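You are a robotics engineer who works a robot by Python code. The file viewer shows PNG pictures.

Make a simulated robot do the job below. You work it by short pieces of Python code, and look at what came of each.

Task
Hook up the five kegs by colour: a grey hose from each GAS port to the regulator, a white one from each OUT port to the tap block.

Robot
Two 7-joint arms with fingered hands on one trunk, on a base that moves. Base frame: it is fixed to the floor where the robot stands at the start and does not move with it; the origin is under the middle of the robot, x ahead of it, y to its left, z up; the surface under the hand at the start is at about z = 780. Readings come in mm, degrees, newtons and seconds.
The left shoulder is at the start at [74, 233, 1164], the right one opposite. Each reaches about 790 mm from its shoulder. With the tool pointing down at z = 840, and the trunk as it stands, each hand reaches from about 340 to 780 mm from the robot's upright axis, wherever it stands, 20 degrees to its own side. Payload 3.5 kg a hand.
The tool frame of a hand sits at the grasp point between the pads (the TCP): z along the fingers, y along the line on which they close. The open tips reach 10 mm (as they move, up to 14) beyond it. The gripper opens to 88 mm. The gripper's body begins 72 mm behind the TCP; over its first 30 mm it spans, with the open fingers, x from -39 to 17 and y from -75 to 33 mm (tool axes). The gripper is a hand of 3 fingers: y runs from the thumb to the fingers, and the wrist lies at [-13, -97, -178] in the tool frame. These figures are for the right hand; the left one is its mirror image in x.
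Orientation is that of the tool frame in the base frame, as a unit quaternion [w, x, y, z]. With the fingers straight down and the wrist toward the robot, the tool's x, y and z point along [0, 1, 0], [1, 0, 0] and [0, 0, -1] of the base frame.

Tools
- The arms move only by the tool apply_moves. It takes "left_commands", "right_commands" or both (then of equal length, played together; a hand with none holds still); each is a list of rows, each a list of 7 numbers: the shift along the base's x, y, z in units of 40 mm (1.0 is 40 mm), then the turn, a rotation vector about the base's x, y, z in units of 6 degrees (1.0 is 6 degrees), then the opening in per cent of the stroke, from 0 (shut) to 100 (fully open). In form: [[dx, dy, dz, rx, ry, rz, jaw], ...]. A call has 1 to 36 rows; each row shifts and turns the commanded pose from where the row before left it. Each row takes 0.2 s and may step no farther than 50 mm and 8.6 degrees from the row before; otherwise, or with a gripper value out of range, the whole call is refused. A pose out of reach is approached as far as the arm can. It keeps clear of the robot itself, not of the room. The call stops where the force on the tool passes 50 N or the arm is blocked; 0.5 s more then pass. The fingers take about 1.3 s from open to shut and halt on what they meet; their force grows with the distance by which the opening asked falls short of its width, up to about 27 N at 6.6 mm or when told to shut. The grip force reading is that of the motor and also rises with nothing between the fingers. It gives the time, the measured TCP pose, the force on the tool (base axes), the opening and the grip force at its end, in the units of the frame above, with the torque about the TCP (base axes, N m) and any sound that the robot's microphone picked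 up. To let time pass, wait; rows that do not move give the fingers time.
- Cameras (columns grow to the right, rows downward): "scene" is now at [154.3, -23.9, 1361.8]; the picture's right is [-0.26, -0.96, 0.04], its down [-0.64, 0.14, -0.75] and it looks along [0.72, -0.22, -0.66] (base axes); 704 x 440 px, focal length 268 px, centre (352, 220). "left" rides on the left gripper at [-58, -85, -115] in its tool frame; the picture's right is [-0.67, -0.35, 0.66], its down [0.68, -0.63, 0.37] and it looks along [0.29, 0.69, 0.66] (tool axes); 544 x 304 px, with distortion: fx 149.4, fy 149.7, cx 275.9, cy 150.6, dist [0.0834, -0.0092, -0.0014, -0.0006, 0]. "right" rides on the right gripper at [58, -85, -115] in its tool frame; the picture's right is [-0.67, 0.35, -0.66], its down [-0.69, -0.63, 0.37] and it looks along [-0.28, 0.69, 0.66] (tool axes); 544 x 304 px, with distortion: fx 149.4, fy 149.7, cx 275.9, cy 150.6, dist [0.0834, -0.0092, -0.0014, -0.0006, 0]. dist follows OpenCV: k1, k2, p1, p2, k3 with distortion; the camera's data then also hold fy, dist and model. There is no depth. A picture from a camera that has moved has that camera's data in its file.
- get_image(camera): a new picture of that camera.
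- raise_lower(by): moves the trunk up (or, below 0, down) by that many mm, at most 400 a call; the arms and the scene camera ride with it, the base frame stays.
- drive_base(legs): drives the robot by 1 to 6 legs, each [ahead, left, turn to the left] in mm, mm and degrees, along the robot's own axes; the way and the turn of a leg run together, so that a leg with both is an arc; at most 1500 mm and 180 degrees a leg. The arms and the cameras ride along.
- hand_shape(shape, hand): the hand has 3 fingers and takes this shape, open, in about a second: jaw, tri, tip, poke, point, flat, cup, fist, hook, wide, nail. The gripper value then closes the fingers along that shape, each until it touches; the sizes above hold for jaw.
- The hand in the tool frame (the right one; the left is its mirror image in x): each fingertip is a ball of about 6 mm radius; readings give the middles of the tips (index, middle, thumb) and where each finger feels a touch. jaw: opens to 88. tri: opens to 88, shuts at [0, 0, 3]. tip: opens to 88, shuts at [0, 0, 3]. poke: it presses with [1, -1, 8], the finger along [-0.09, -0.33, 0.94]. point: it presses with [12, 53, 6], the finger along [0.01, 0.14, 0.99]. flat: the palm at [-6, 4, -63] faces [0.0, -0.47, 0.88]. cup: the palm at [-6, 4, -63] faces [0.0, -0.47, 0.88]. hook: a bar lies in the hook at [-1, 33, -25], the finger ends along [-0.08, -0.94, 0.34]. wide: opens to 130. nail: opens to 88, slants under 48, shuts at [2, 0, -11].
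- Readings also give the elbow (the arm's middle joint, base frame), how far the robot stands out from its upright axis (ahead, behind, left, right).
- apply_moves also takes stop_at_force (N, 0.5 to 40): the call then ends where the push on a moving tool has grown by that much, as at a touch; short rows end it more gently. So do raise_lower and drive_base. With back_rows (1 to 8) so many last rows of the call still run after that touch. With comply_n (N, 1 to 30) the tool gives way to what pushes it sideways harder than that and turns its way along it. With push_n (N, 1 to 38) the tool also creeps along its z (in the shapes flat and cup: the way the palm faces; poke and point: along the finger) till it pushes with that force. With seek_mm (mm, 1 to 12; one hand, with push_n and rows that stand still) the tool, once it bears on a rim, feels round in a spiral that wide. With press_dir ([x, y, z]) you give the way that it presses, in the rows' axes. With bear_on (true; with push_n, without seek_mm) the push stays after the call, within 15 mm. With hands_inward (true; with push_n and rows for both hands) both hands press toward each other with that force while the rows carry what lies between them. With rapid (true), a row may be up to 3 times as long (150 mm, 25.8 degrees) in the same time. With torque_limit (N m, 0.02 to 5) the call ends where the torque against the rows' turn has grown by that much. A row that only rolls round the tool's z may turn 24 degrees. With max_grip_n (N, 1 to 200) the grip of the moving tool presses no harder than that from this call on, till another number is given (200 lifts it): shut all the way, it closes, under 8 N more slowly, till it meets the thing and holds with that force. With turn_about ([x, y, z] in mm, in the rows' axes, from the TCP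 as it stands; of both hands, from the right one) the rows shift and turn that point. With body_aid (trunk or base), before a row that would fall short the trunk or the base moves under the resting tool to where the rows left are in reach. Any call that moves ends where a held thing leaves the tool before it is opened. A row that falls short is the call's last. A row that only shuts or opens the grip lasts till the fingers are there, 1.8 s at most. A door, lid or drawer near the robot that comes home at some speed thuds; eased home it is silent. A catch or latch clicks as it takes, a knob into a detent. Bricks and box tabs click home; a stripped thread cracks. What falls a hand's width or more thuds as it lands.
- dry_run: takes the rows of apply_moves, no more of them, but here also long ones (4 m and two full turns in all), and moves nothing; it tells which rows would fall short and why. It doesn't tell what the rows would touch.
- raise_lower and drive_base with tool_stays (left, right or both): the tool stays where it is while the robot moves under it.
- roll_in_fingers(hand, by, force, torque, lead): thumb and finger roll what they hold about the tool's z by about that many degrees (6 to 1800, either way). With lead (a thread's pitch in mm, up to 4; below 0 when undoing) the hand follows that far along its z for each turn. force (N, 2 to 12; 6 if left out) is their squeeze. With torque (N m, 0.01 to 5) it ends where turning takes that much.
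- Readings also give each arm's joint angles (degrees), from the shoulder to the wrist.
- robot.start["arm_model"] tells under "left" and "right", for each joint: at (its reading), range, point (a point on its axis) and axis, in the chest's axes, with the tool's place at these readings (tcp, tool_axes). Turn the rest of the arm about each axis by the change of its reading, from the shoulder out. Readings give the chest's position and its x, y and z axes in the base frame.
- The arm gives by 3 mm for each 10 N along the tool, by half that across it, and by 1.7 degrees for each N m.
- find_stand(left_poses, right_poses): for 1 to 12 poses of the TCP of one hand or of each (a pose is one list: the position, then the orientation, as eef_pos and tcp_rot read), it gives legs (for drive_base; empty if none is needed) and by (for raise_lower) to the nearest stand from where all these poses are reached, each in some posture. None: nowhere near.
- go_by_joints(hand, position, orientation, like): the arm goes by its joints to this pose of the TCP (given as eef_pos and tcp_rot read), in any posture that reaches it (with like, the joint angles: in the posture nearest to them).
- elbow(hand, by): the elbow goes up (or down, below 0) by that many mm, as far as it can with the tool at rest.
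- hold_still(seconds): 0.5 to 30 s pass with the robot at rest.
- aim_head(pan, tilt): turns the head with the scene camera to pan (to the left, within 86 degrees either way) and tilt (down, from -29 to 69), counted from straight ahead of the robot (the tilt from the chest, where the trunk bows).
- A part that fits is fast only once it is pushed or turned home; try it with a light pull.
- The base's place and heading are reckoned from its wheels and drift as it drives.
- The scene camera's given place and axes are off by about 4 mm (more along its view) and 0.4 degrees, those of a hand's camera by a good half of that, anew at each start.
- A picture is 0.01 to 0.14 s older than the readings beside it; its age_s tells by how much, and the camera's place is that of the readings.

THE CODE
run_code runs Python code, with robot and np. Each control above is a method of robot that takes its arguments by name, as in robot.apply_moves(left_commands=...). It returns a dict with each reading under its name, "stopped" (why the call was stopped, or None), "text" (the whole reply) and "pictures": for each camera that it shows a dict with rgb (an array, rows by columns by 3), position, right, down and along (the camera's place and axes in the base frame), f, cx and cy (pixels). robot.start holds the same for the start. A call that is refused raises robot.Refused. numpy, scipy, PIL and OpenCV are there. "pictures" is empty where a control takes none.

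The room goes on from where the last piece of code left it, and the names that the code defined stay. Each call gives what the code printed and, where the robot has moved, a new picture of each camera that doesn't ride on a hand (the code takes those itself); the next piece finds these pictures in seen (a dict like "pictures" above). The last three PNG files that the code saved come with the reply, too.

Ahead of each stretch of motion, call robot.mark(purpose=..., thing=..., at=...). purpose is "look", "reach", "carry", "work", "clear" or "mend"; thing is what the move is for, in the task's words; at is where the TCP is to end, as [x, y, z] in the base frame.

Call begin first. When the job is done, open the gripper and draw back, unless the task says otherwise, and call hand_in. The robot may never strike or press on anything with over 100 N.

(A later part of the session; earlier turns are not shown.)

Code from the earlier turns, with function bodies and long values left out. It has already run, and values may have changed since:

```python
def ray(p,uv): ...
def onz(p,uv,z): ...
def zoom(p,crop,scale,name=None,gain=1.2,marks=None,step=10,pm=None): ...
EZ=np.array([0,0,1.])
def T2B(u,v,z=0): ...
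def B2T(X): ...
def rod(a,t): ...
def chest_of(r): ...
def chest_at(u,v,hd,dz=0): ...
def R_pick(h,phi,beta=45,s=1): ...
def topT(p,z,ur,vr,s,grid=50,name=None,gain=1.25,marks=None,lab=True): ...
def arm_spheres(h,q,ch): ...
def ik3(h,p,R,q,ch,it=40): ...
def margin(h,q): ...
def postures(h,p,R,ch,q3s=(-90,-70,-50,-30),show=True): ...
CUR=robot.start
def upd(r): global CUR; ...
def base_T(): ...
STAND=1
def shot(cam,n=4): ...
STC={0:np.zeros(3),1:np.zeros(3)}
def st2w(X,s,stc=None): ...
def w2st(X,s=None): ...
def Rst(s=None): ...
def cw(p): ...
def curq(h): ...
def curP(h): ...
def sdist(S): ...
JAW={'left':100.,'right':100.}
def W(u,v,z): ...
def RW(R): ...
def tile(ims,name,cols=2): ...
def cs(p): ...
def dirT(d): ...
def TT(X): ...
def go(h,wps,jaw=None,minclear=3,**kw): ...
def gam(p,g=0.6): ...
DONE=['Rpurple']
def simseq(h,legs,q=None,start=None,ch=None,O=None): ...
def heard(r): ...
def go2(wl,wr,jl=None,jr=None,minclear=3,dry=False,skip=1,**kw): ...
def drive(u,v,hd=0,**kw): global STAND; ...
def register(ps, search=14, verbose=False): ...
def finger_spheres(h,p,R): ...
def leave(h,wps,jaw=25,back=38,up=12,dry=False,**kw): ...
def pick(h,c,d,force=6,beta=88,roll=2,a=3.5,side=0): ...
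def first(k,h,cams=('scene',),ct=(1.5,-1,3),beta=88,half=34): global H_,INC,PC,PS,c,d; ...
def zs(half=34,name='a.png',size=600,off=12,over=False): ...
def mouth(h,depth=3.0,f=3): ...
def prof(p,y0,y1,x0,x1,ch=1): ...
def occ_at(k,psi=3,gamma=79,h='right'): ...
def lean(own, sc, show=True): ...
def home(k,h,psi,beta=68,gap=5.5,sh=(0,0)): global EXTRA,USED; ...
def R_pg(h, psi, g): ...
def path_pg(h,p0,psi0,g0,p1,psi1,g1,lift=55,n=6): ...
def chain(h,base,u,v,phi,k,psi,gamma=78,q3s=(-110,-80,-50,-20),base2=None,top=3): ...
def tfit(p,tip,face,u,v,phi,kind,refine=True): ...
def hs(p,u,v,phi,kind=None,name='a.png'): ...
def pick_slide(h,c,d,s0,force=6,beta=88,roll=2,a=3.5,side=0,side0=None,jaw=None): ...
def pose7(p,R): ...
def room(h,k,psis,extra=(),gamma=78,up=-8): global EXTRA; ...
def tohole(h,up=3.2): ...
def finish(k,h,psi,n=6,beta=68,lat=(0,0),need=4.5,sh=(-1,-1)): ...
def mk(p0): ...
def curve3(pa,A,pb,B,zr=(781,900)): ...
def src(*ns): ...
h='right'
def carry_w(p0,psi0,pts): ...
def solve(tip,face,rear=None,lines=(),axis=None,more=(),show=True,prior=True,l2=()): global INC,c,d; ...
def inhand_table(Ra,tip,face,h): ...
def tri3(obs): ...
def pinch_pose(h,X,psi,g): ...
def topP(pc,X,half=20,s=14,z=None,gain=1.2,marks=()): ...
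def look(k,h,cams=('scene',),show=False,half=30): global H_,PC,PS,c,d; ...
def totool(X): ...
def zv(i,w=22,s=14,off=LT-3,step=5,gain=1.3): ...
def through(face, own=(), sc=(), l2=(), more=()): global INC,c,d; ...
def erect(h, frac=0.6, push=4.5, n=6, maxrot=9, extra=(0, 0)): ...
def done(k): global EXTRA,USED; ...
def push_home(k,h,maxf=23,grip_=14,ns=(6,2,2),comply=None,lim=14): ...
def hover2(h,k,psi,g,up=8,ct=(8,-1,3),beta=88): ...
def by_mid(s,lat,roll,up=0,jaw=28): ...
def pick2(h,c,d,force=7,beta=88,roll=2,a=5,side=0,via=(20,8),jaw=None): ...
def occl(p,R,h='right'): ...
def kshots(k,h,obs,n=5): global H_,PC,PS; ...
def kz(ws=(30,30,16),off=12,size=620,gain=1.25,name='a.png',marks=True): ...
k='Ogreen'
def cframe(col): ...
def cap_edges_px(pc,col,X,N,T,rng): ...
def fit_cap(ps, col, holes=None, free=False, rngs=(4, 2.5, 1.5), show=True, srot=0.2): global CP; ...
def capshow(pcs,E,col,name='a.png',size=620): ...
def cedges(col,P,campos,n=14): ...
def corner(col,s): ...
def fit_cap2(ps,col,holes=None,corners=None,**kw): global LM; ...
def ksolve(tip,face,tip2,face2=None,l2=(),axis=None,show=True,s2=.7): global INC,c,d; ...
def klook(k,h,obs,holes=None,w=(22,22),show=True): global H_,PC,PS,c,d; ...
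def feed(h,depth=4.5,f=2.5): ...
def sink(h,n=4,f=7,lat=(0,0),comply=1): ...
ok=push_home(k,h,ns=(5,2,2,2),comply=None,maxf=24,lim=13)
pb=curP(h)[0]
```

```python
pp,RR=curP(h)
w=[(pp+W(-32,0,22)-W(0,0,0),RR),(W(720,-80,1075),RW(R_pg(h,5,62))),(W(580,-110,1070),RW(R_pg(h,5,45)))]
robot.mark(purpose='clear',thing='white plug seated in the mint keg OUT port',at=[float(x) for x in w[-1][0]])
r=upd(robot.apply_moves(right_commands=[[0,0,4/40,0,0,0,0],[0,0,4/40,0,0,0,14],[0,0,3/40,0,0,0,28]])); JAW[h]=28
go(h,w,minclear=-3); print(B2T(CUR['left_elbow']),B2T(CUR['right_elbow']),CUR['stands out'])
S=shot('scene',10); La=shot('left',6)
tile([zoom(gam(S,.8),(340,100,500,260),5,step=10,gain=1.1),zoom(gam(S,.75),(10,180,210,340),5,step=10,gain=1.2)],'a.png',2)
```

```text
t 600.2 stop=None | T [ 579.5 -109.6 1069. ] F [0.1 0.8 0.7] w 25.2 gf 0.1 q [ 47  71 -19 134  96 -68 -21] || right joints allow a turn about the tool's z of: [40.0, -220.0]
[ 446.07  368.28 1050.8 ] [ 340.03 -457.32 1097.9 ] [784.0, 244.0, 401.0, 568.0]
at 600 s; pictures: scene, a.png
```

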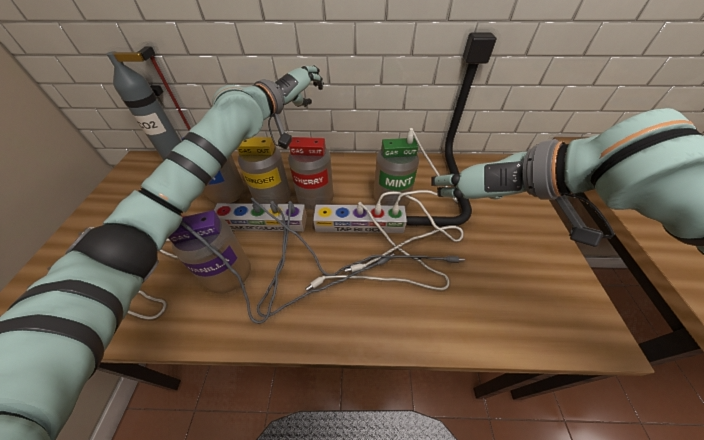

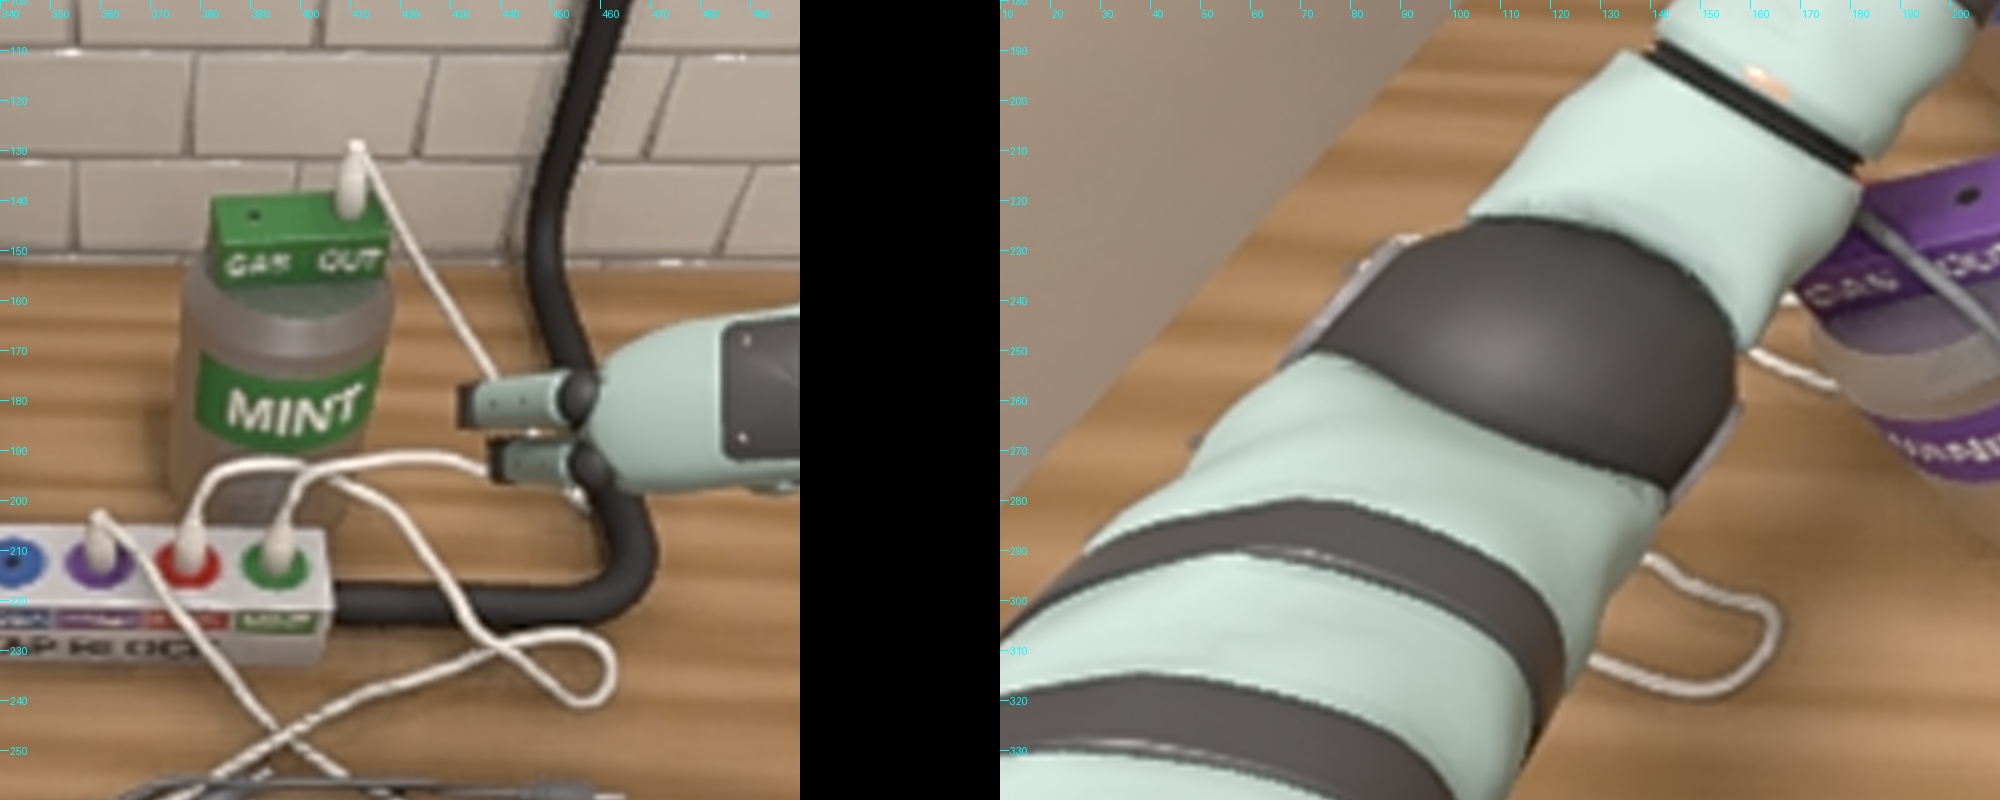

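```python
for base in[(115,330,0),(115,420,0),(115,330,15),(115,480,-10)]:
    for (u,v,phi) in[(740,600,-10),(788,690,0)]:
        chain('left',base,u,v,phi,'Rblue',-35,top=2,q3s=(110,80,50,20))
print()
for base in[(115,480,0),(115,560,0),(115,480,15)]:
    chain('right',base,740,600,-10,'Gblue',0,top=2)
```

```text
left (115, 330, 0) (740, 600, -10) Rblue -35 3
    m20 -205 [56, -2, 20, 53, -12, -108, 115] [82, 40, -108, 69, 39, 46, -60] (-8, 'rpipe', 2)
    m3 -205 [64, -13, 50, 53, -45, -93, 101] [41, 12, -9, 67, 111, -70, -140] (-8, 'rpipe', 2)
left (115, 330, 0) (788, 690, 0) Rblue -35 0
left (115, 420, 0) (740, 600, -10) Rblue -35 3
    m12 -205 [63, -9, 20, 43, -16, -110, 126] [78, 29, -96, 63, 33, 33, -53] (-8, 'rpipe', 2)
    m2 -205 [69, -18, 50, 43, -48, -97, 115] [51, 16, -37, 62, 124, -43, -151] (-7, 'rpipe', 2)
left (115, 420, 0) (788, 690, 0) Rblue -35 0
left (115, 330, 15) (740, 600, -10) Rblue -35 0
left (115, 330, 15) (788, 690, 0) Rblue -35 0
left (115, 480, -10) (740, 600, -10) Rblue -35 3
    m14 -205 [56, -9, 20, 56, -11, -121, 131] [63, 34, -71, 72, 7, 16, -33] (-8, 'rpipe', 2)
    m2 -205 [64, -20, 50, 56, -46, -103, 116] [77, 36, -97, 72, 59, 28, -73] (-8, 'rpipe', 2)
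left (115, 480, -10) (788, 690, 0) Rblue -35 3
    m27 -215 [66, 7, 20, 32, -5, -113, 138] [63, 34, -71, 72, 6, 16, -33] (17, 'purple', 5)
    m10 -215 [70, 1, 50, 32, -38, -103, 128] [77, 36, -97, 72, 59, 28, -74] (17, 'purple', 5)

right (115, 480, 0) (740, 600, -10) Gblue 0 0
right (115, 560, 0) (740, 600, -10) Gblue 0 0
right (115, 480, 15) (740, 600, -10) Gblue 0 0
at 600 s; pictures: none, as the robot has not moved
```

```python
def drive_check(u,v,hd,n=8):
    b=base_T(); w=B2T(st2w(T2B(b[0],b[1]),STAND)); h0=b[2]+STC[STAND][2]; worst={}
    for hh in('left','right'):
        S0=np.vstack([arm_spheres(hh,curq(hh),chest_of(CUR))[0],finger_spheres(hh,*curP(hh))]); o=w2st(T2B(w[0],w[1],0)); out=[]
        for t in np.linspace(0,1,n+1):
            S1=S0.copy(); S1[:,:3]=(S0[:,:3]-o)@rod(EZ,np.radians((hd-h0)*t)).T+w2st(T2B(w[0]+(u-w[0])*t,w[1]+(v-w[1])*t,0)); out.append(sdist(S1)+(round(t,2),))
        print(hh,min(out),'end',out[-1])
drive_check(115,440,-8)
ch=chest_at(115,440,-8)
for (u,v,phi) in[(740,600,-10),(788,690,0),(788,713,0),(743,638,-25)]:
    print((u,v,phi)); postures('left',T2B(u,v,790),R_pg('left',phi-180,-2),ch,q3s=(70,40,10,-20))
```

```text
left (19, 'post1', 13, np.float64(0.12)) end (85, 'blue', 32, np.float64(1.0))
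right (111, 'purple', 21, np.float64(1.0)) end (111, 'purple', 21, np.float64(1.0))
(740, 600, -10)
    [  71.  -23.   70.   59.   63.   89. -127.] m0 elbow [ 420.  491. 1003.] clear -6 rpipe 2
    [ 71. -23.  70.  59. -65. -89. 105.] m0 elbow [ 420.  491. 1003.] clear -6 rpipe 2
    [  59.  -16.   40.   58.   77.  106. -132.] m7 elbow [418. 531. 965.] clear -6 rpipe 2
    [  59.  -15.   40.   58.  -35. -106.  115.] m7 elbow [418. 531. 965.] clear -6 rpipe 2
    [  53.   -2.   10.   58.   95.  124. -134.] m20 elbow [430. 589. 946.] clear -6 rpipe 2
    [  53.   -2.   10.   58.    2. -124.  133.] m20 elbow [430. 589. 946.] clear -6 rpipe 2
    [  54.   14.  -20.   58.  120.  137. -126.] m27 elbow [455. 651. 960.] clear -6 rpipe 2
    [  54.   14.  -20.   58.   43. -137.  157.] m15 elbow [455. 651. 960.] clear -6 rpipe 2
(788, 690, 0)
    [  74.    0.   70.   31.   64.   93. -115.] m23 elbow [ 489.  589. 1031.] clear 21 table 2
    [ 74.   1.  70.  31. -60. -93. 120.] m23 elbow [ 489.  589. 1031.] clear 21 table 2
    [  68.    5.   40.   30.   87.  103. -118.] m27 elbow [ 486.  610. 1015.] clear 21 table 2
    [  68.    5.   40.   30.  -28. -103.  127.] m27 elbow [ 486.  610. 1015.] clear 21 table 2
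    [  65.   12.   10.   30.  113.  111. -116.] m28 elbow [ 488.  635. 1012.] clear 21 table 2
    [  65.   12.   10.   30.    5. -111.  137.] m28 elbow [ 488.  635. 1012.] clear 21 table 2
    [  66.   20.  -20.   30.  141.  115. -110.] m22 elbow [ 494.  659. 1021.] clear 21 table 2
    [  66.   20.  -20.   30.   37. -115.  146.] m25 elbow [ 494.  659. 1021.] clear 21 table 2
(788, 713, 0)
    [  73.    1.   70.   33.   66.   92. -118.] m24 elbow [ 489.  596. 1026.] clear 21 table 2
    [ 73.   1.  70.  33. -60. -92. 116.] m24 elbow [ 489.  596. 1026.] clear 21 table 2
    [  67.    6.   40.   33.   89.  103. -120.] m29 elbow [ 485.  619. 1009.] clear 21 table 2
    [  67.    6.   40.   33.  -27. -103.  124.] m29 elbow [ 485.  619. 1009.] clear 21 table 2
    [  64.   14.   10.   33.  114.  111. -118.] m30 elbow [ 486.  648. 1006.] clear 21 table 2
    [  64.   14.   10.   33.    6. -111.  134.] m30 elbow [ 486.  648. 1006.] clear 21 table 2
    [  64.   22.  -20.   33.  142.  115. -111.] m21 elbow [ 492.  675. 1016.] clear 21 table 2
    [  64.   22.  -20.   33.   38. -115.  145.] m27 elbow [ 492.  675. 1016.] clear 21 table 2
(743, 638, -25)
    [  67.  -25.   70.   72.   77.   75. -147.] m-1 elbow [406. 491. 988.] clear 7 rpipe 3
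    [ 67. -25.  70.  72. -61. -75.  75.] m-1 elbow [406. 491. 988.] clear 7 rpipe 3
    [  53.  -16.   40.   71.   89.   94. -149.] m7 elbow [399. 539. 942.] clear 7 rpipe 3
    [ 53. -16.  40.  71. -35. -94.  87.] m7 elbow [399. 539. 942.] clear 7 rpipe 3
    [  45.    0.   10.   71.  104.  114. -146.] m23 elbow [408. 616. 918.] clear 7 rpipe 3
    [  45.    0.   10.   71.   -0. -114.  109.] m23 elbow [408. 616. 918.] clear 7 rpipe 3
    [  47.   21.  -20.   71.  129.  126. -134.] m34 elbow [436. 700. 940.] clear 7 rpipe 3
    [  47.   21.  -20.   71.   39. -126.  136.] m36 elbow [436. 700. 940.] clear 7 rpipe 3
at 600 s; pictures: none, as the robot has not moved
```

```python
robot.mark(purpose='reach',thing='grey hoses in the left pile',at=[float(x) for x in W(882,445,1079)])
drive(115,440,-8)
S=shot('scene',10); register([S]); La=shot('left',6)
for h_ in('left','right'): print(h_,TT(curP(h_)[0]),curq(h_),TT(np.array(CUR[h_+'_elbow'])))
tile([zoom(gam(S,.8),(0,0,704,440),2.4,step=0)],'s.png',1); tile([zoom(gam(La,.8),(0,0,544,304),3,step=20)],'a.png',1)
```

```text
stop None base [113.8 427.9  -8.2] []
stand 7 [ 2.47 11.84  0.23] n 11 median err 0.06 bad []
left [ 874.8  427.  1077.3] [ 68.   32.4 -30.4  66.1  70.7 -24.1 -24.3] [ 493.   714.8 1052.8]
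right [ 542.1  222.5 1070. ] [ 47.4  70.7 -19.  133.8  96.2 -68.5 -20.9] [ 257.1  -79.6 1096.9]
at 603 s; pictures: scene, s.png, a.png
```

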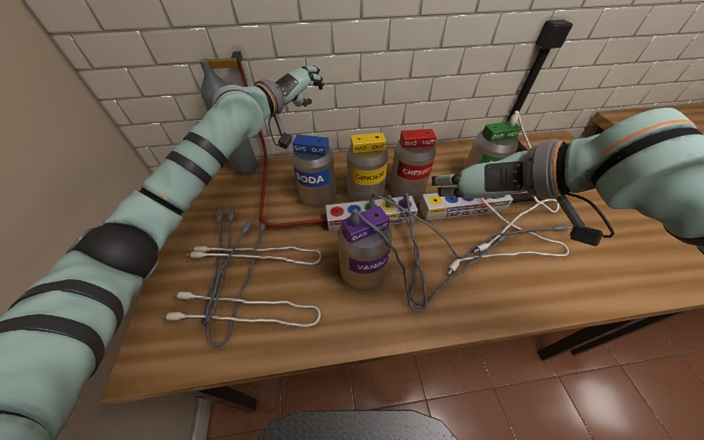

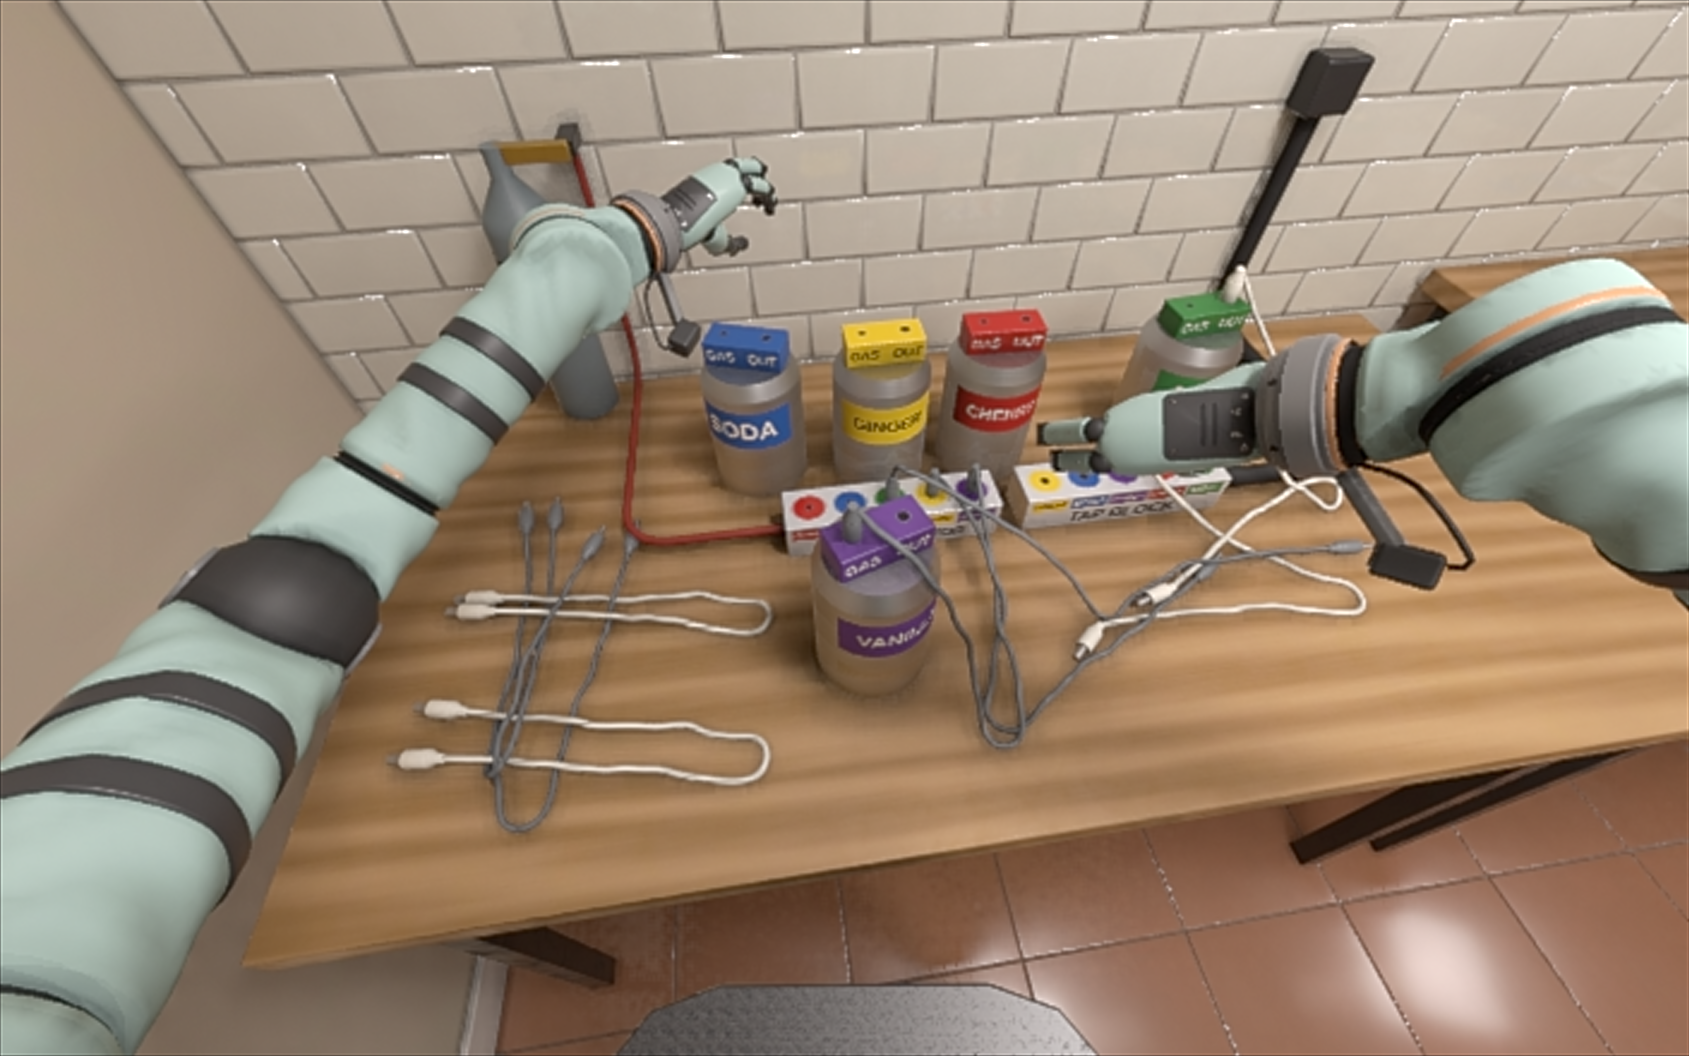

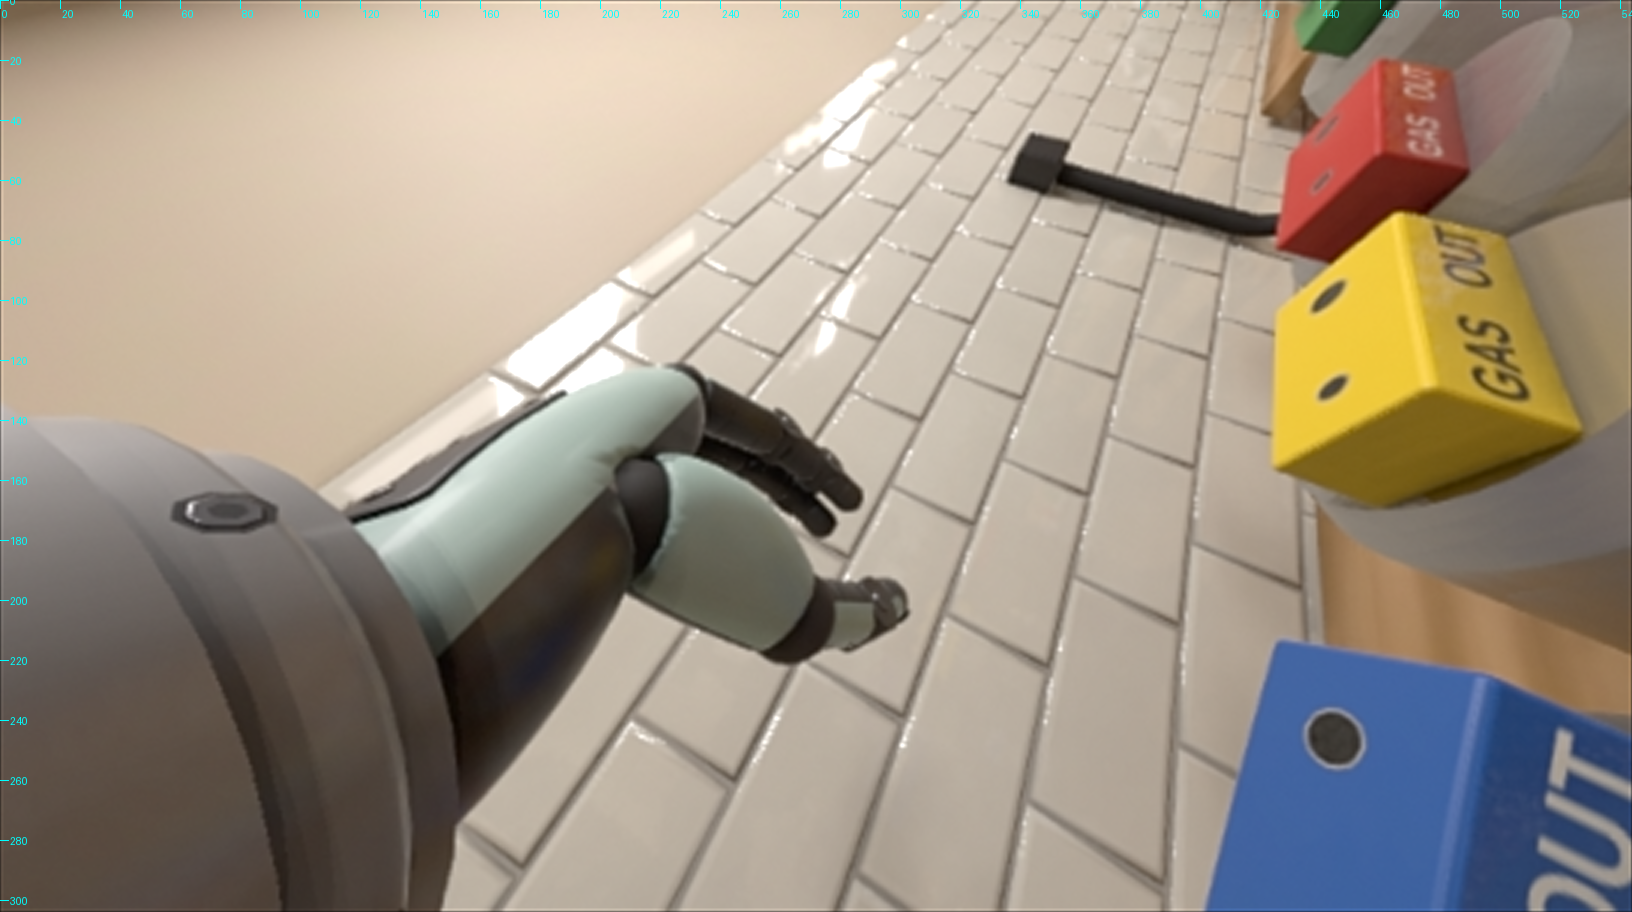

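```python
S=shot('scene',16)
tile([zoom(gam(S,.8),(160,200,290,352),11,step=10,gain=1.2)],'a.png',1)
topT(cw(gam(S,.8)),785,(420,840),(420,820),3.4,grid=50,name='m.png')
```

```text
at 603 s; pictures: a.png, m.png
```

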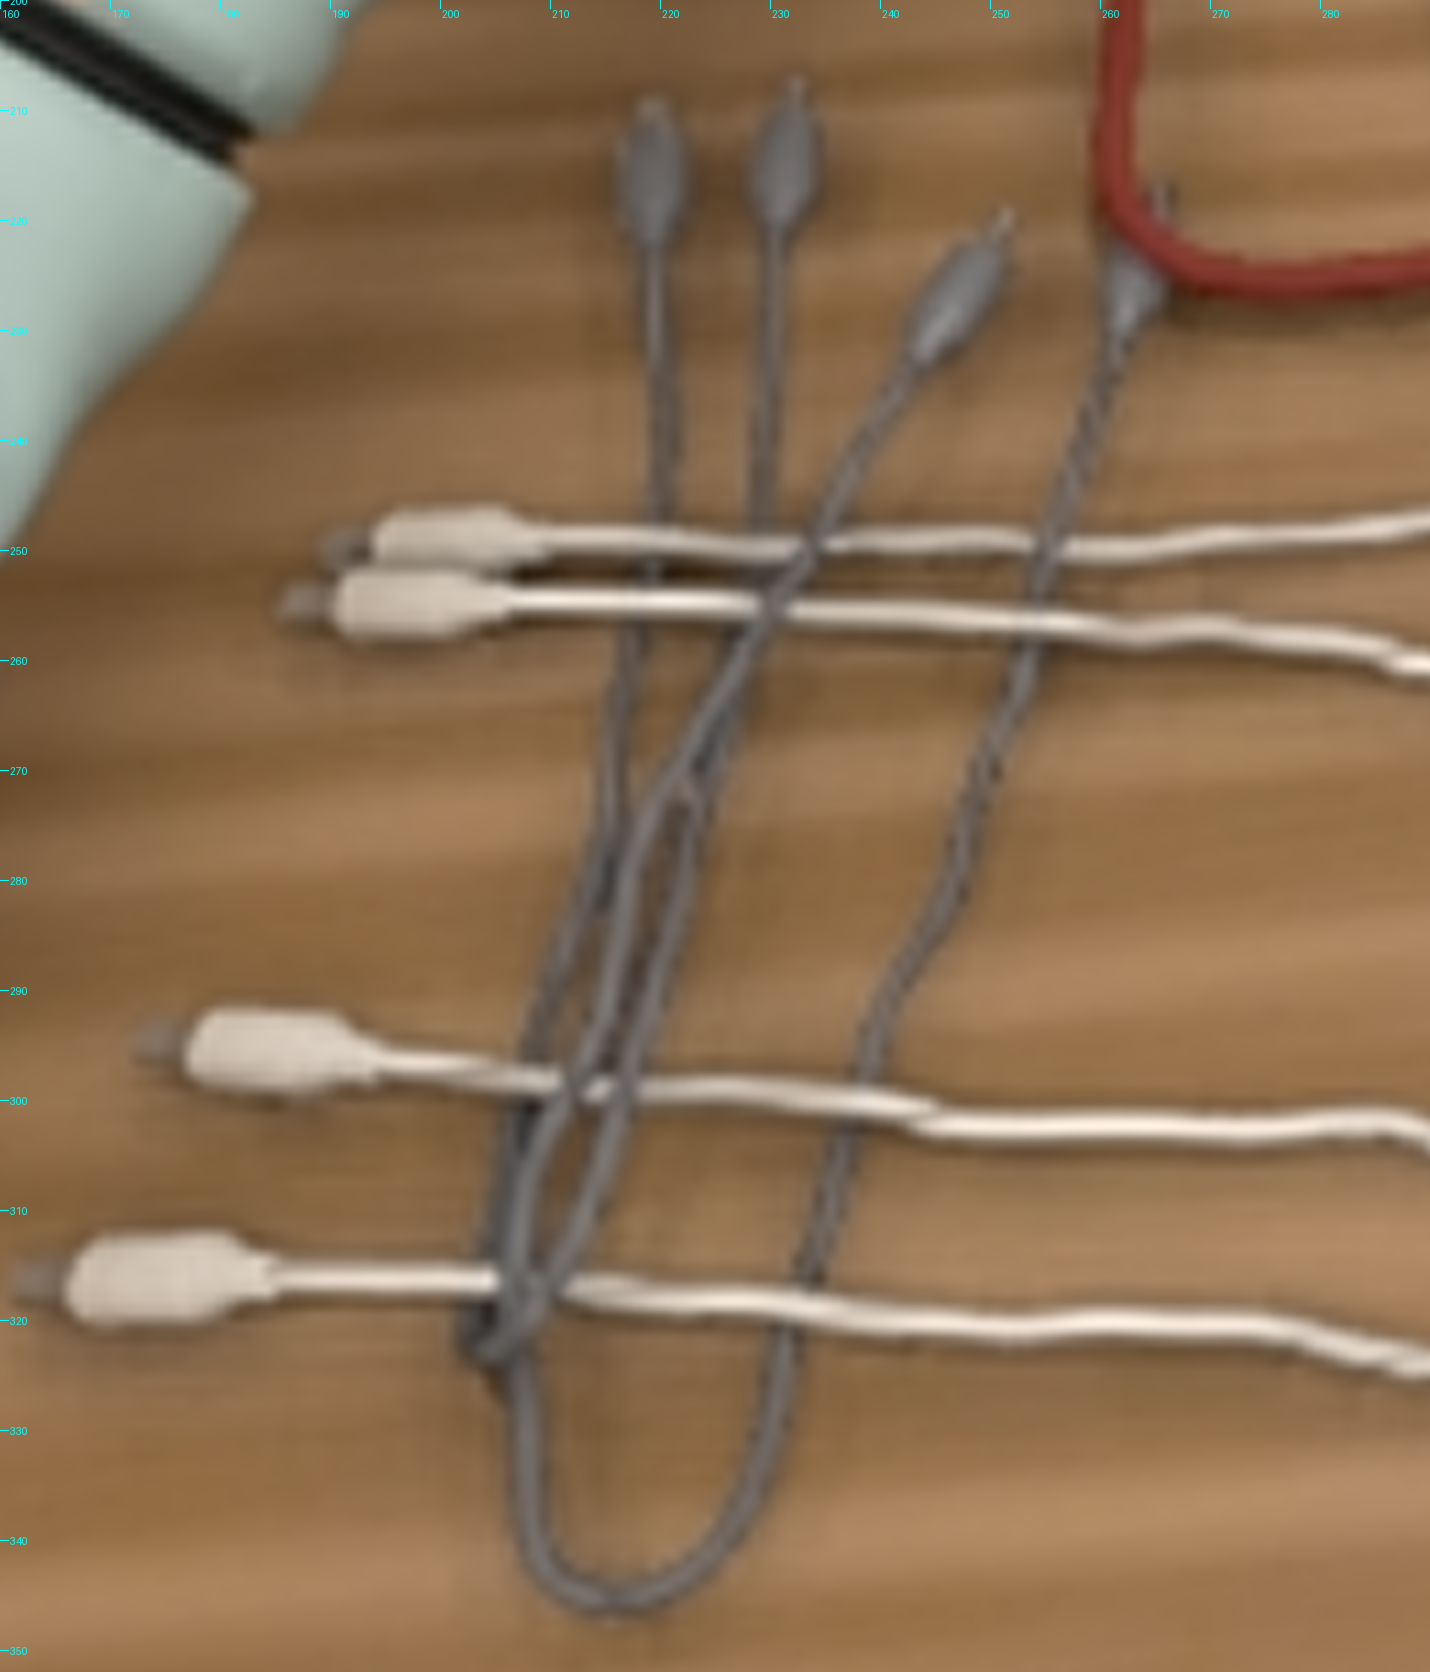

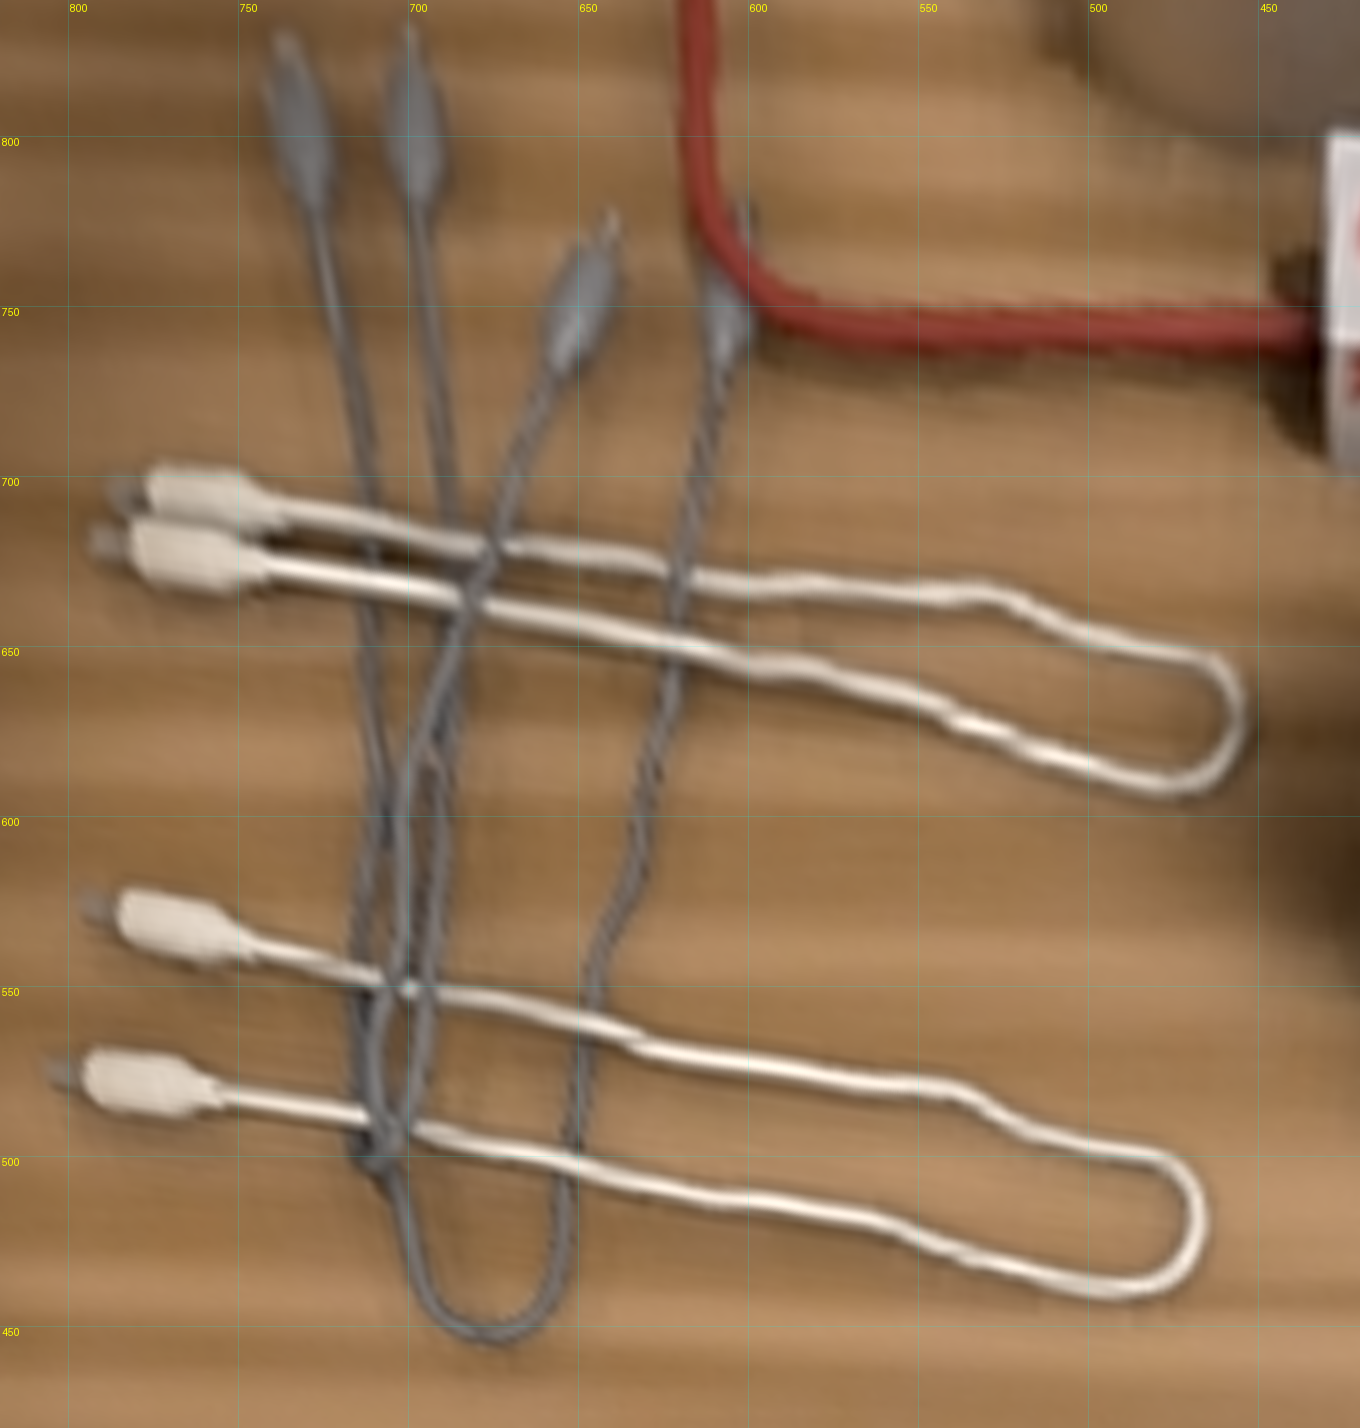

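```python
def hose_pose(h,u,v,phi,z=790.3,roll=0):
    R=RW(R_pick(h,phi,90)); return W(u,v,z)-R@np.array([0,0,0.]),R
pl,Rl=curP('left'); print(dirT(Rl[:,2]),dirT(-Rl[:,0]))
pL,RL=hose_pose('left',600,698,0); pR,RR_=hose_pose('right',464,484,98)
wl=[(W(800,520,1085),RW(R_pg('left',-60,50))),(W(700,620,1010),RW(R_pg('left',-120,18))),(W(620,690,900),RW(R_pg('left',-170,2))),(pL+45*EZ,RL)]
wr=[(W(480,330,1060),RW(R_pg('right',-25,28))),(W(455,450,960),RW(R_pg('right',-65,8))),(pR+45*EZ,RR_)]
simseq('left',[('pre',wl),('down',[(pL,RL)])]); simseq('right',[('pre',wr),('down',[(pR,RR_)])])
go2(wl,wr,dry=True)
```

```text
(-27.3, -37.3) (-133.6, -20.2)
pre 31 {'qend': array([  78.,   10.,  -51.,    4.,  101., -162., -170.]), 'err': 0.408, 'marg': 2, 'clear': (29, 'blue', 8)}
down 3 {'qend': array([  74.,    7.,  -59.,    4.,   95., -150., -170.]), 'err': 0.445, 'marg': 2, 'clear': (-6, 'table', 2)}
pre 15 {'qend': array([  70.,   14.,  -81.,  114.,   64., -118.,  132.]), 'err': 0.0, 'marg': 2, 'clear': (66, 'table', 2)}
down 3 {'qend': array([  67.,   14.,  -86.,  109.,   55., -110.,  129.]), 'err': 0.0, 'marg': 31, 'clear': (21, 'table', 2)}
31 rows (29, 'blue', 8, 'left', 30) 0.408 [  78.   10.  -51.    4.  101. -162. -170.] [  69.   14.  -80.  114.   63. -119.  131.] left hand would fall short: row 11, 12, 13, 14, 15, 16, 17, 18, 19, 20, 21, 22, 23, 24, 25, 27, 29, 30 (row 11: the arm is stretched; short by 5.0 mm and 4.0 degrees; another posture of the arm reaches the last pose; with body_aid the robot looks for a place from which the rows are in reach)
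left fingertips at the last pose, as now bent (base frame): [[812.0, 449.0, 832.0], [799.0, 454.0, 833.0], [794.0, 414.0, 833.0]]
right fingertips at the last pose, as now bent (base frame): [[618.0, 281.0, 832.0], [616.0, 267.0, 832.0], [581.0, 284.0, 832.0]]
at 603 s; pictures: scene
```

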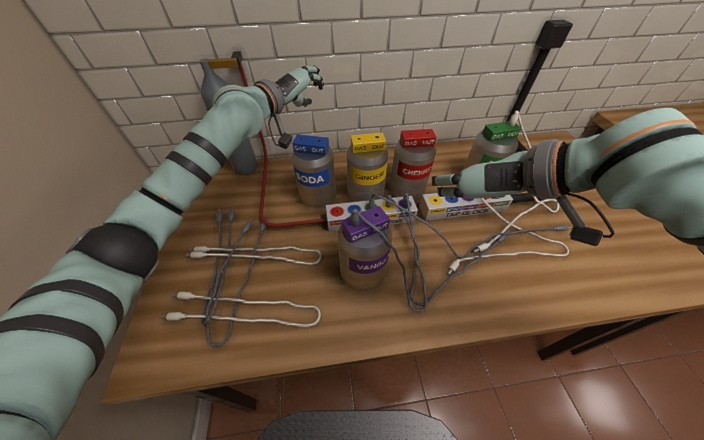

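```python
wl=[(W(790,500,1085),RW(R_pg('left',0,40))),(W(680,600,1020),RW(R_pg('left',60,12))),(W(620,670,930),RW(R_pg('left',125,2))),(pL+45*EZ,RL)]
simseq('left',[('pre',wl),('down',[(pL,RL)])]); postures('left',pL,RL,chest_of(CUR),q3s=(60,30,0,-30))
pL2,RL2=hose_pose('left',600,698,180)
wl2=[(W(780,520,1080),RW(R_pg('left',-15,40))),(W(650,650,950),RW(R_pg('left',-5,10))),(pL2+45*EZ,RL2)]
simseq('left',[('pre',wl2),('down',[(pL2,RL2)])])
go2(wl,wr,dry=True); go2(wl2,wr,dry=True)
```

```text
pre 33 {'qend': array([ 115.,   46., -145.,   97.,  124.,  -72.,  170.]), 'err': 0.109, 'marg': 2, 'clear': (10, 'lwall', 16)}
down 3 {'qend': array([ 108.,   42., -145.,   91.,  122.,  -68.,  170.]), 'err': 0.115, 'marg': 2, 'clear': (19, 'table', 0)}
    [  52.  -34.   60.   99.   71.   93. -147.] m-11 elbow [332. 462. 952.] clear 21 table 0
    [ 52. -34.  60.  99. -53. -93.  89.] m-11 elbow [332. 462. 952.] clear 21 table 0
    [  34.  -21.   30.   99.   73.  120. -154.] m2 elbow [317. 532. 895.] clear 21 table 0
    [  34.  -21.   30.   99.  -25. -120.  108.] m2 elbow [317. 532. 895.] clear 21 table 0
pre 18 {'qend': array([ 38.,  74., -42.,  93., 132., -72., -50.]), 'err': 0.0, 'marg': 31, 'clear': (-29, 'lwall', 16)}
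down 3 {'qend': array([ 36.,  69., -43.,  89., 129., -70., -55.]), 'err': 0.0, 'marg': 33, 'clear': (-27, 'lwall', 16)}
33 rows (10, 'lwall', 16, 'left', 20) 0.109 [ 115.   46. -145.   97.  124.  -72.  170.] [  68.   14.  -80.  114.   63. -119.  131.] left hand would fall short: row 29, 30, 31, 32 (row 29: joint 3, 7 at its end (1 is at the shoulder); short by 8.0 mm and 4.0 degrees; another posture of the arm reaches the last pose; with body_aid the robot looks for a place from which the rows are in reach)
left fingertips at the last pose, as now bent (base frame): [[812.0, 449.0, 832.0], [799.0, 453.0, 833.0], [794.0, 414.0, 833.0]]
right fingertips at the last pose, as now bent (base frame): [[618.0, 281.0, 832.0], [616.0, 267.0, 832.0], [581.0, 284.0, 832.0]]
18 rows (-29, 'lwall', 16, 'left', 17) 0 [ 38.  74. -42.  93. 132. -72. -50.] [  69.   14.  -81.  114.   64. -119.  132.]
at 603 s; pictures: scene
```

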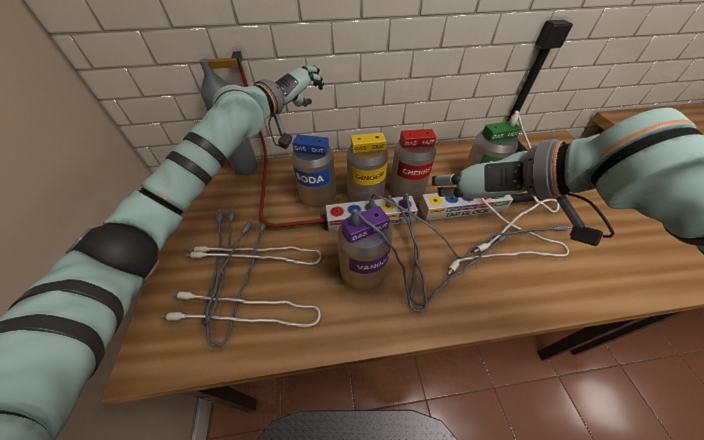

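```python
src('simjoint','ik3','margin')
for phi in(0,-15,-30):
    p_,R_=hose_pose('left',600,698,phi); print(phi)
    for q3 in(30,15,0,-15,-30):
        for seed in([40,0,q3,95,10,-125,130],[40,10,q3,95,50,-140,165]):
            q,ok=ik3('left',p_+60*EZ,R_,seed,chest_of(CUR))
            if ok: S_,Ps=arm_spheres('left',q,chest_of(CUR)); print('  ',q.round(0),'m%d'%margin('left',q),TT(Ps[3]).round(0),sdist(S_)); break
```

```text
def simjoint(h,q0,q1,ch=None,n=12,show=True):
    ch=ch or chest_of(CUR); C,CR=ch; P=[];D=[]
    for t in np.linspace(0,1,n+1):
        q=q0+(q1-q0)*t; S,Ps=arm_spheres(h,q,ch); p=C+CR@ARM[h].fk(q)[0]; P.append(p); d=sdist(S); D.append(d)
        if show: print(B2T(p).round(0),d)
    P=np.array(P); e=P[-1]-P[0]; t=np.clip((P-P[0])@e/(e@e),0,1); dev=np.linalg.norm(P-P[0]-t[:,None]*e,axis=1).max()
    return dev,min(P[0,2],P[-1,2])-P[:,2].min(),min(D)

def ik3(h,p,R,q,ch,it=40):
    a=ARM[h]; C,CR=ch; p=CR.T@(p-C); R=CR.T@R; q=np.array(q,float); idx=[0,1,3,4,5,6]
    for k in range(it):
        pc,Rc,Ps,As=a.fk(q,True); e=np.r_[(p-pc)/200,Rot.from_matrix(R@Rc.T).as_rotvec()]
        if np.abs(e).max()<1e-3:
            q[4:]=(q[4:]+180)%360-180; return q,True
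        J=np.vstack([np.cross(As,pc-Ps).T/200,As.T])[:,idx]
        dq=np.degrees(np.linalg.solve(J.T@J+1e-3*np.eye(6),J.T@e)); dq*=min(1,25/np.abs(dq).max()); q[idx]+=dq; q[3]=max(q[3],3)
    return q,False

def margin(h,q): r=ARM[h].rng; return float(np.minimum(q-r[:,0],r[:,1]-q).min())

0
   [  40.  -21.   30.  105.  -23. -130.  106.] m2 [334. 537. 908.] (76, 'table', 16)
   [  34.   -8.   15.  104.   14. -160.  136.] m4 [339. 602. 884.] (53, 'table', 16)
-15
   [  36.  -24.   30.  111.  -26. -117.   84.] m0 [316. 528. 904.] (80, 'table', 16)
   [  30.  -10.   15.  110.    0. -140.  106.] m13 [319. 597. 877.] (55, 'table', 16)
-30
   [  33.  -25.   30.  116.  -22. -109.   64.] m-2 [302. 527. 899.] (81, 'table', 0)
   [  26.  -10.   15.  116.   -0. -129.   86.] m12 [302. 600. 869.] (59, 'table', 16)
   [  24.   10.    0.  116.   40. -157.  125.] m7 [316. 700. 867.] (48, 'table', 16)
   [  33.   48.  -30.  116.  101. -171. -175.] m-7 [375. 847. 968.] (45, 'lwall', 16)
at 603 s; pictures: none, as the robot has not moved
```

```python
for phi in(180,160,145,130,110):
    pL2,RL2=hose_pose('left',600,698,phi); ps=phi-180
    wl2=[(W(780,520,1080),RW(R_pg('left',-25,40))),(W(650,650,950),RW(R_pg('left',(ps*3-25)/4,10))),(pL2+45*EZ,RL2)]
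    print(phi); simseq('left',[('pre',wl2+[(pL2,RL2)])])
    for q in postures('left',*curP('left'),chest_of(CUR),q3s=(10,),show=False):
        if q[5]<0: print('   from',q.round(0),TT(arm_spheres('left',q,chest_of(CUR))[1][3]).round(0),end=' '); simseq('left',[('pre',wl2+[(pL2,RL2)])],q=q)
# where is the side wall?
for uv in[(48,33),(90,90),(150,172)]:
    w_=ray(cs(S),uv); o_=cs(S)['position']; tT=B2T(Rst()@w_); oT=B2T(st2w(o_,STAND)); print(uv,(oT+tT*(1055-oT[0])/tT[0]).round(0))
for uv in[(195,410),(193,435)]: print('floor edge',TT(onz(cs(S),uv,0)),TT(onz(cs(S),uv,90)))
```

```text
180
pre 20 {'qend': array([ 35.,  69., -42.,  89., 129., -70., -55.]), 'err': 0.0, 'marg': 31, 'clear': (-26, 'lwall', 16)}
   from [ 64.   9.  10.  64.  62. -49. -45.] [ 473.  624. 1006.] pre 20 {'qend': array([  23.,   40.,    0.,   88.,  113., -113.,  -36.]), 'err': 0.0, 'marg': 33, 'clear': (21, 'table', 2)}
160
pre 20 {'qend': array([ 41.,  64., -45.,  80., 137., -89., -66.]), 'err': 0.0, 'marg': 22, 'clear': (-6, 'lwall', 16)}
   from [ 64.   9.  10.  64.  62. -49. -45.] [ 473.  624. 1006.] pre 20 {'qend': array([  29.,   42.,   -6.,   79.,  124., -125.,  -46.]), 'err': 0.0, 'marg': 29, 'clear': (21, 'table', 2)}
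145
pre 20 {'qend': array([  46.,   61.,  -47.,   75.,  140., -102.,  -72.]), 'err': 0.0, 'marg': 16, 'clear': (10, 'lwall', 16)}
   from [ 64.   9.  10.  64.  62. -49. -45.] [ 473.  624. 1006.] pre 20 {'qend': array([  35.,   42.,  -11.,   74.,  131., -135.,  -51.]), 'err': 0.0, 'marg': 21, 'clear': (21, 'table', 2)}
130
pre 20 {'qend': array([  50.,   57.,  -49.,   71.,  143., -114.,  -78.]), 'err': 0.0, 'marg': 10, 'clear': (21, 'table', 2)}
   from [ 64.   9.  10.  64.  62. -49. -45.] [ 473.  624. 1006.] pre 20 {'qend': array([  39.,   42.,  -17.,   70.,  139., -146.,  -56.]), 'err': 0.0, 'marg': 12, 'clear': (21, 'table', 2)}
110
pre 21 {'qend': array([  53.,   53.,  -51.,   68.,  145., -129.,  -84.]), 'err': 0.0, 'marg': 3, 'clear': (21, 'table', 2)}
   from [ 64.   9.  10.  64.  62. -49. -45.] [ 473.  624. 1006.] pre 21 {'qend': array([  45.,   44.,  -28.,   67.,  147., -154.,  -65.]), 'err': 0.0, 'marg': 2, 'clear': (21, 'table', 2)}
(48, 33) [1055. 1003. 1170.]
(90, 90) [1055. 1004. 1043.]
(150, 172) [1055. 1008.  769.]
floor edge [ 456.4 1063.9    0. ] [ 443.4 1021.7   90. ]
floor edge [ 372.9 1053.     0. ] [ 365.3 1011.4   90. ]
at 603 s; pictures: none, as the robot has not moved
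```

```python
pL,RL=hose_pose('left',602,697,160)
wl=[(W(780,520,1080),RW(R_pg('left',-25,40))),(W(650,650,950),RW(R_pg('left',-21,10))),(pL+42*EZ,RL)]
robot.mark(purpose='reach',thing='near white hose by its bend; grey hoses held down',at=[float(x) for x in pR])
go2(wl,wr,jl=48,jr=22,minclear=-12)
La=shot('left'); Ra=shot('right')
tile([topT(cw(gam(La,.8)),786,(530,680),(630,780),4.5,grid=10,gain=1.3),topT(cw(gam(Ra,.8)),784,(420,540),(430,550),5.6,grid=10,gain=1.3)],'m.png',2)
tile([zoom(gam(La,.8),(120,0,544,304),3.5,step=20,gain=1.3)],'a.png',1)
```

```text
19 rows (-7, 'lwall', 16, 'left', 19) 0 [ 44.  68. -44.  85. 140. -91. -61.] [  69.   14.  -81.  114.   63. -119.  132.] 
t 608.0 stop=None | T [600.3 696.  832.1] F [ 1.1  0.2 -0.1] w 40.2 gf 0.0 q [ 43  68 -42  86 140 -92 -60] || left joints allow a turn about the tool's z of: [180.0, -160.0] ; right joints allow a turn about the tool's z of: [20.0, -80.0]
t 608.0 stop=None | T [464.3 481.3 834.7] F [-0.3 -0.2  1. ] w 20.1 gf 0.0 q [  76   15  -85  115   66 -115  136] || left joints allow a turn about the tool's z of: [180.0, -160.0] ; right joints allow a turn about the tool's z of: [20.0, -80.0]
at 608 s; pictures: scene, m.png, a.png
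```

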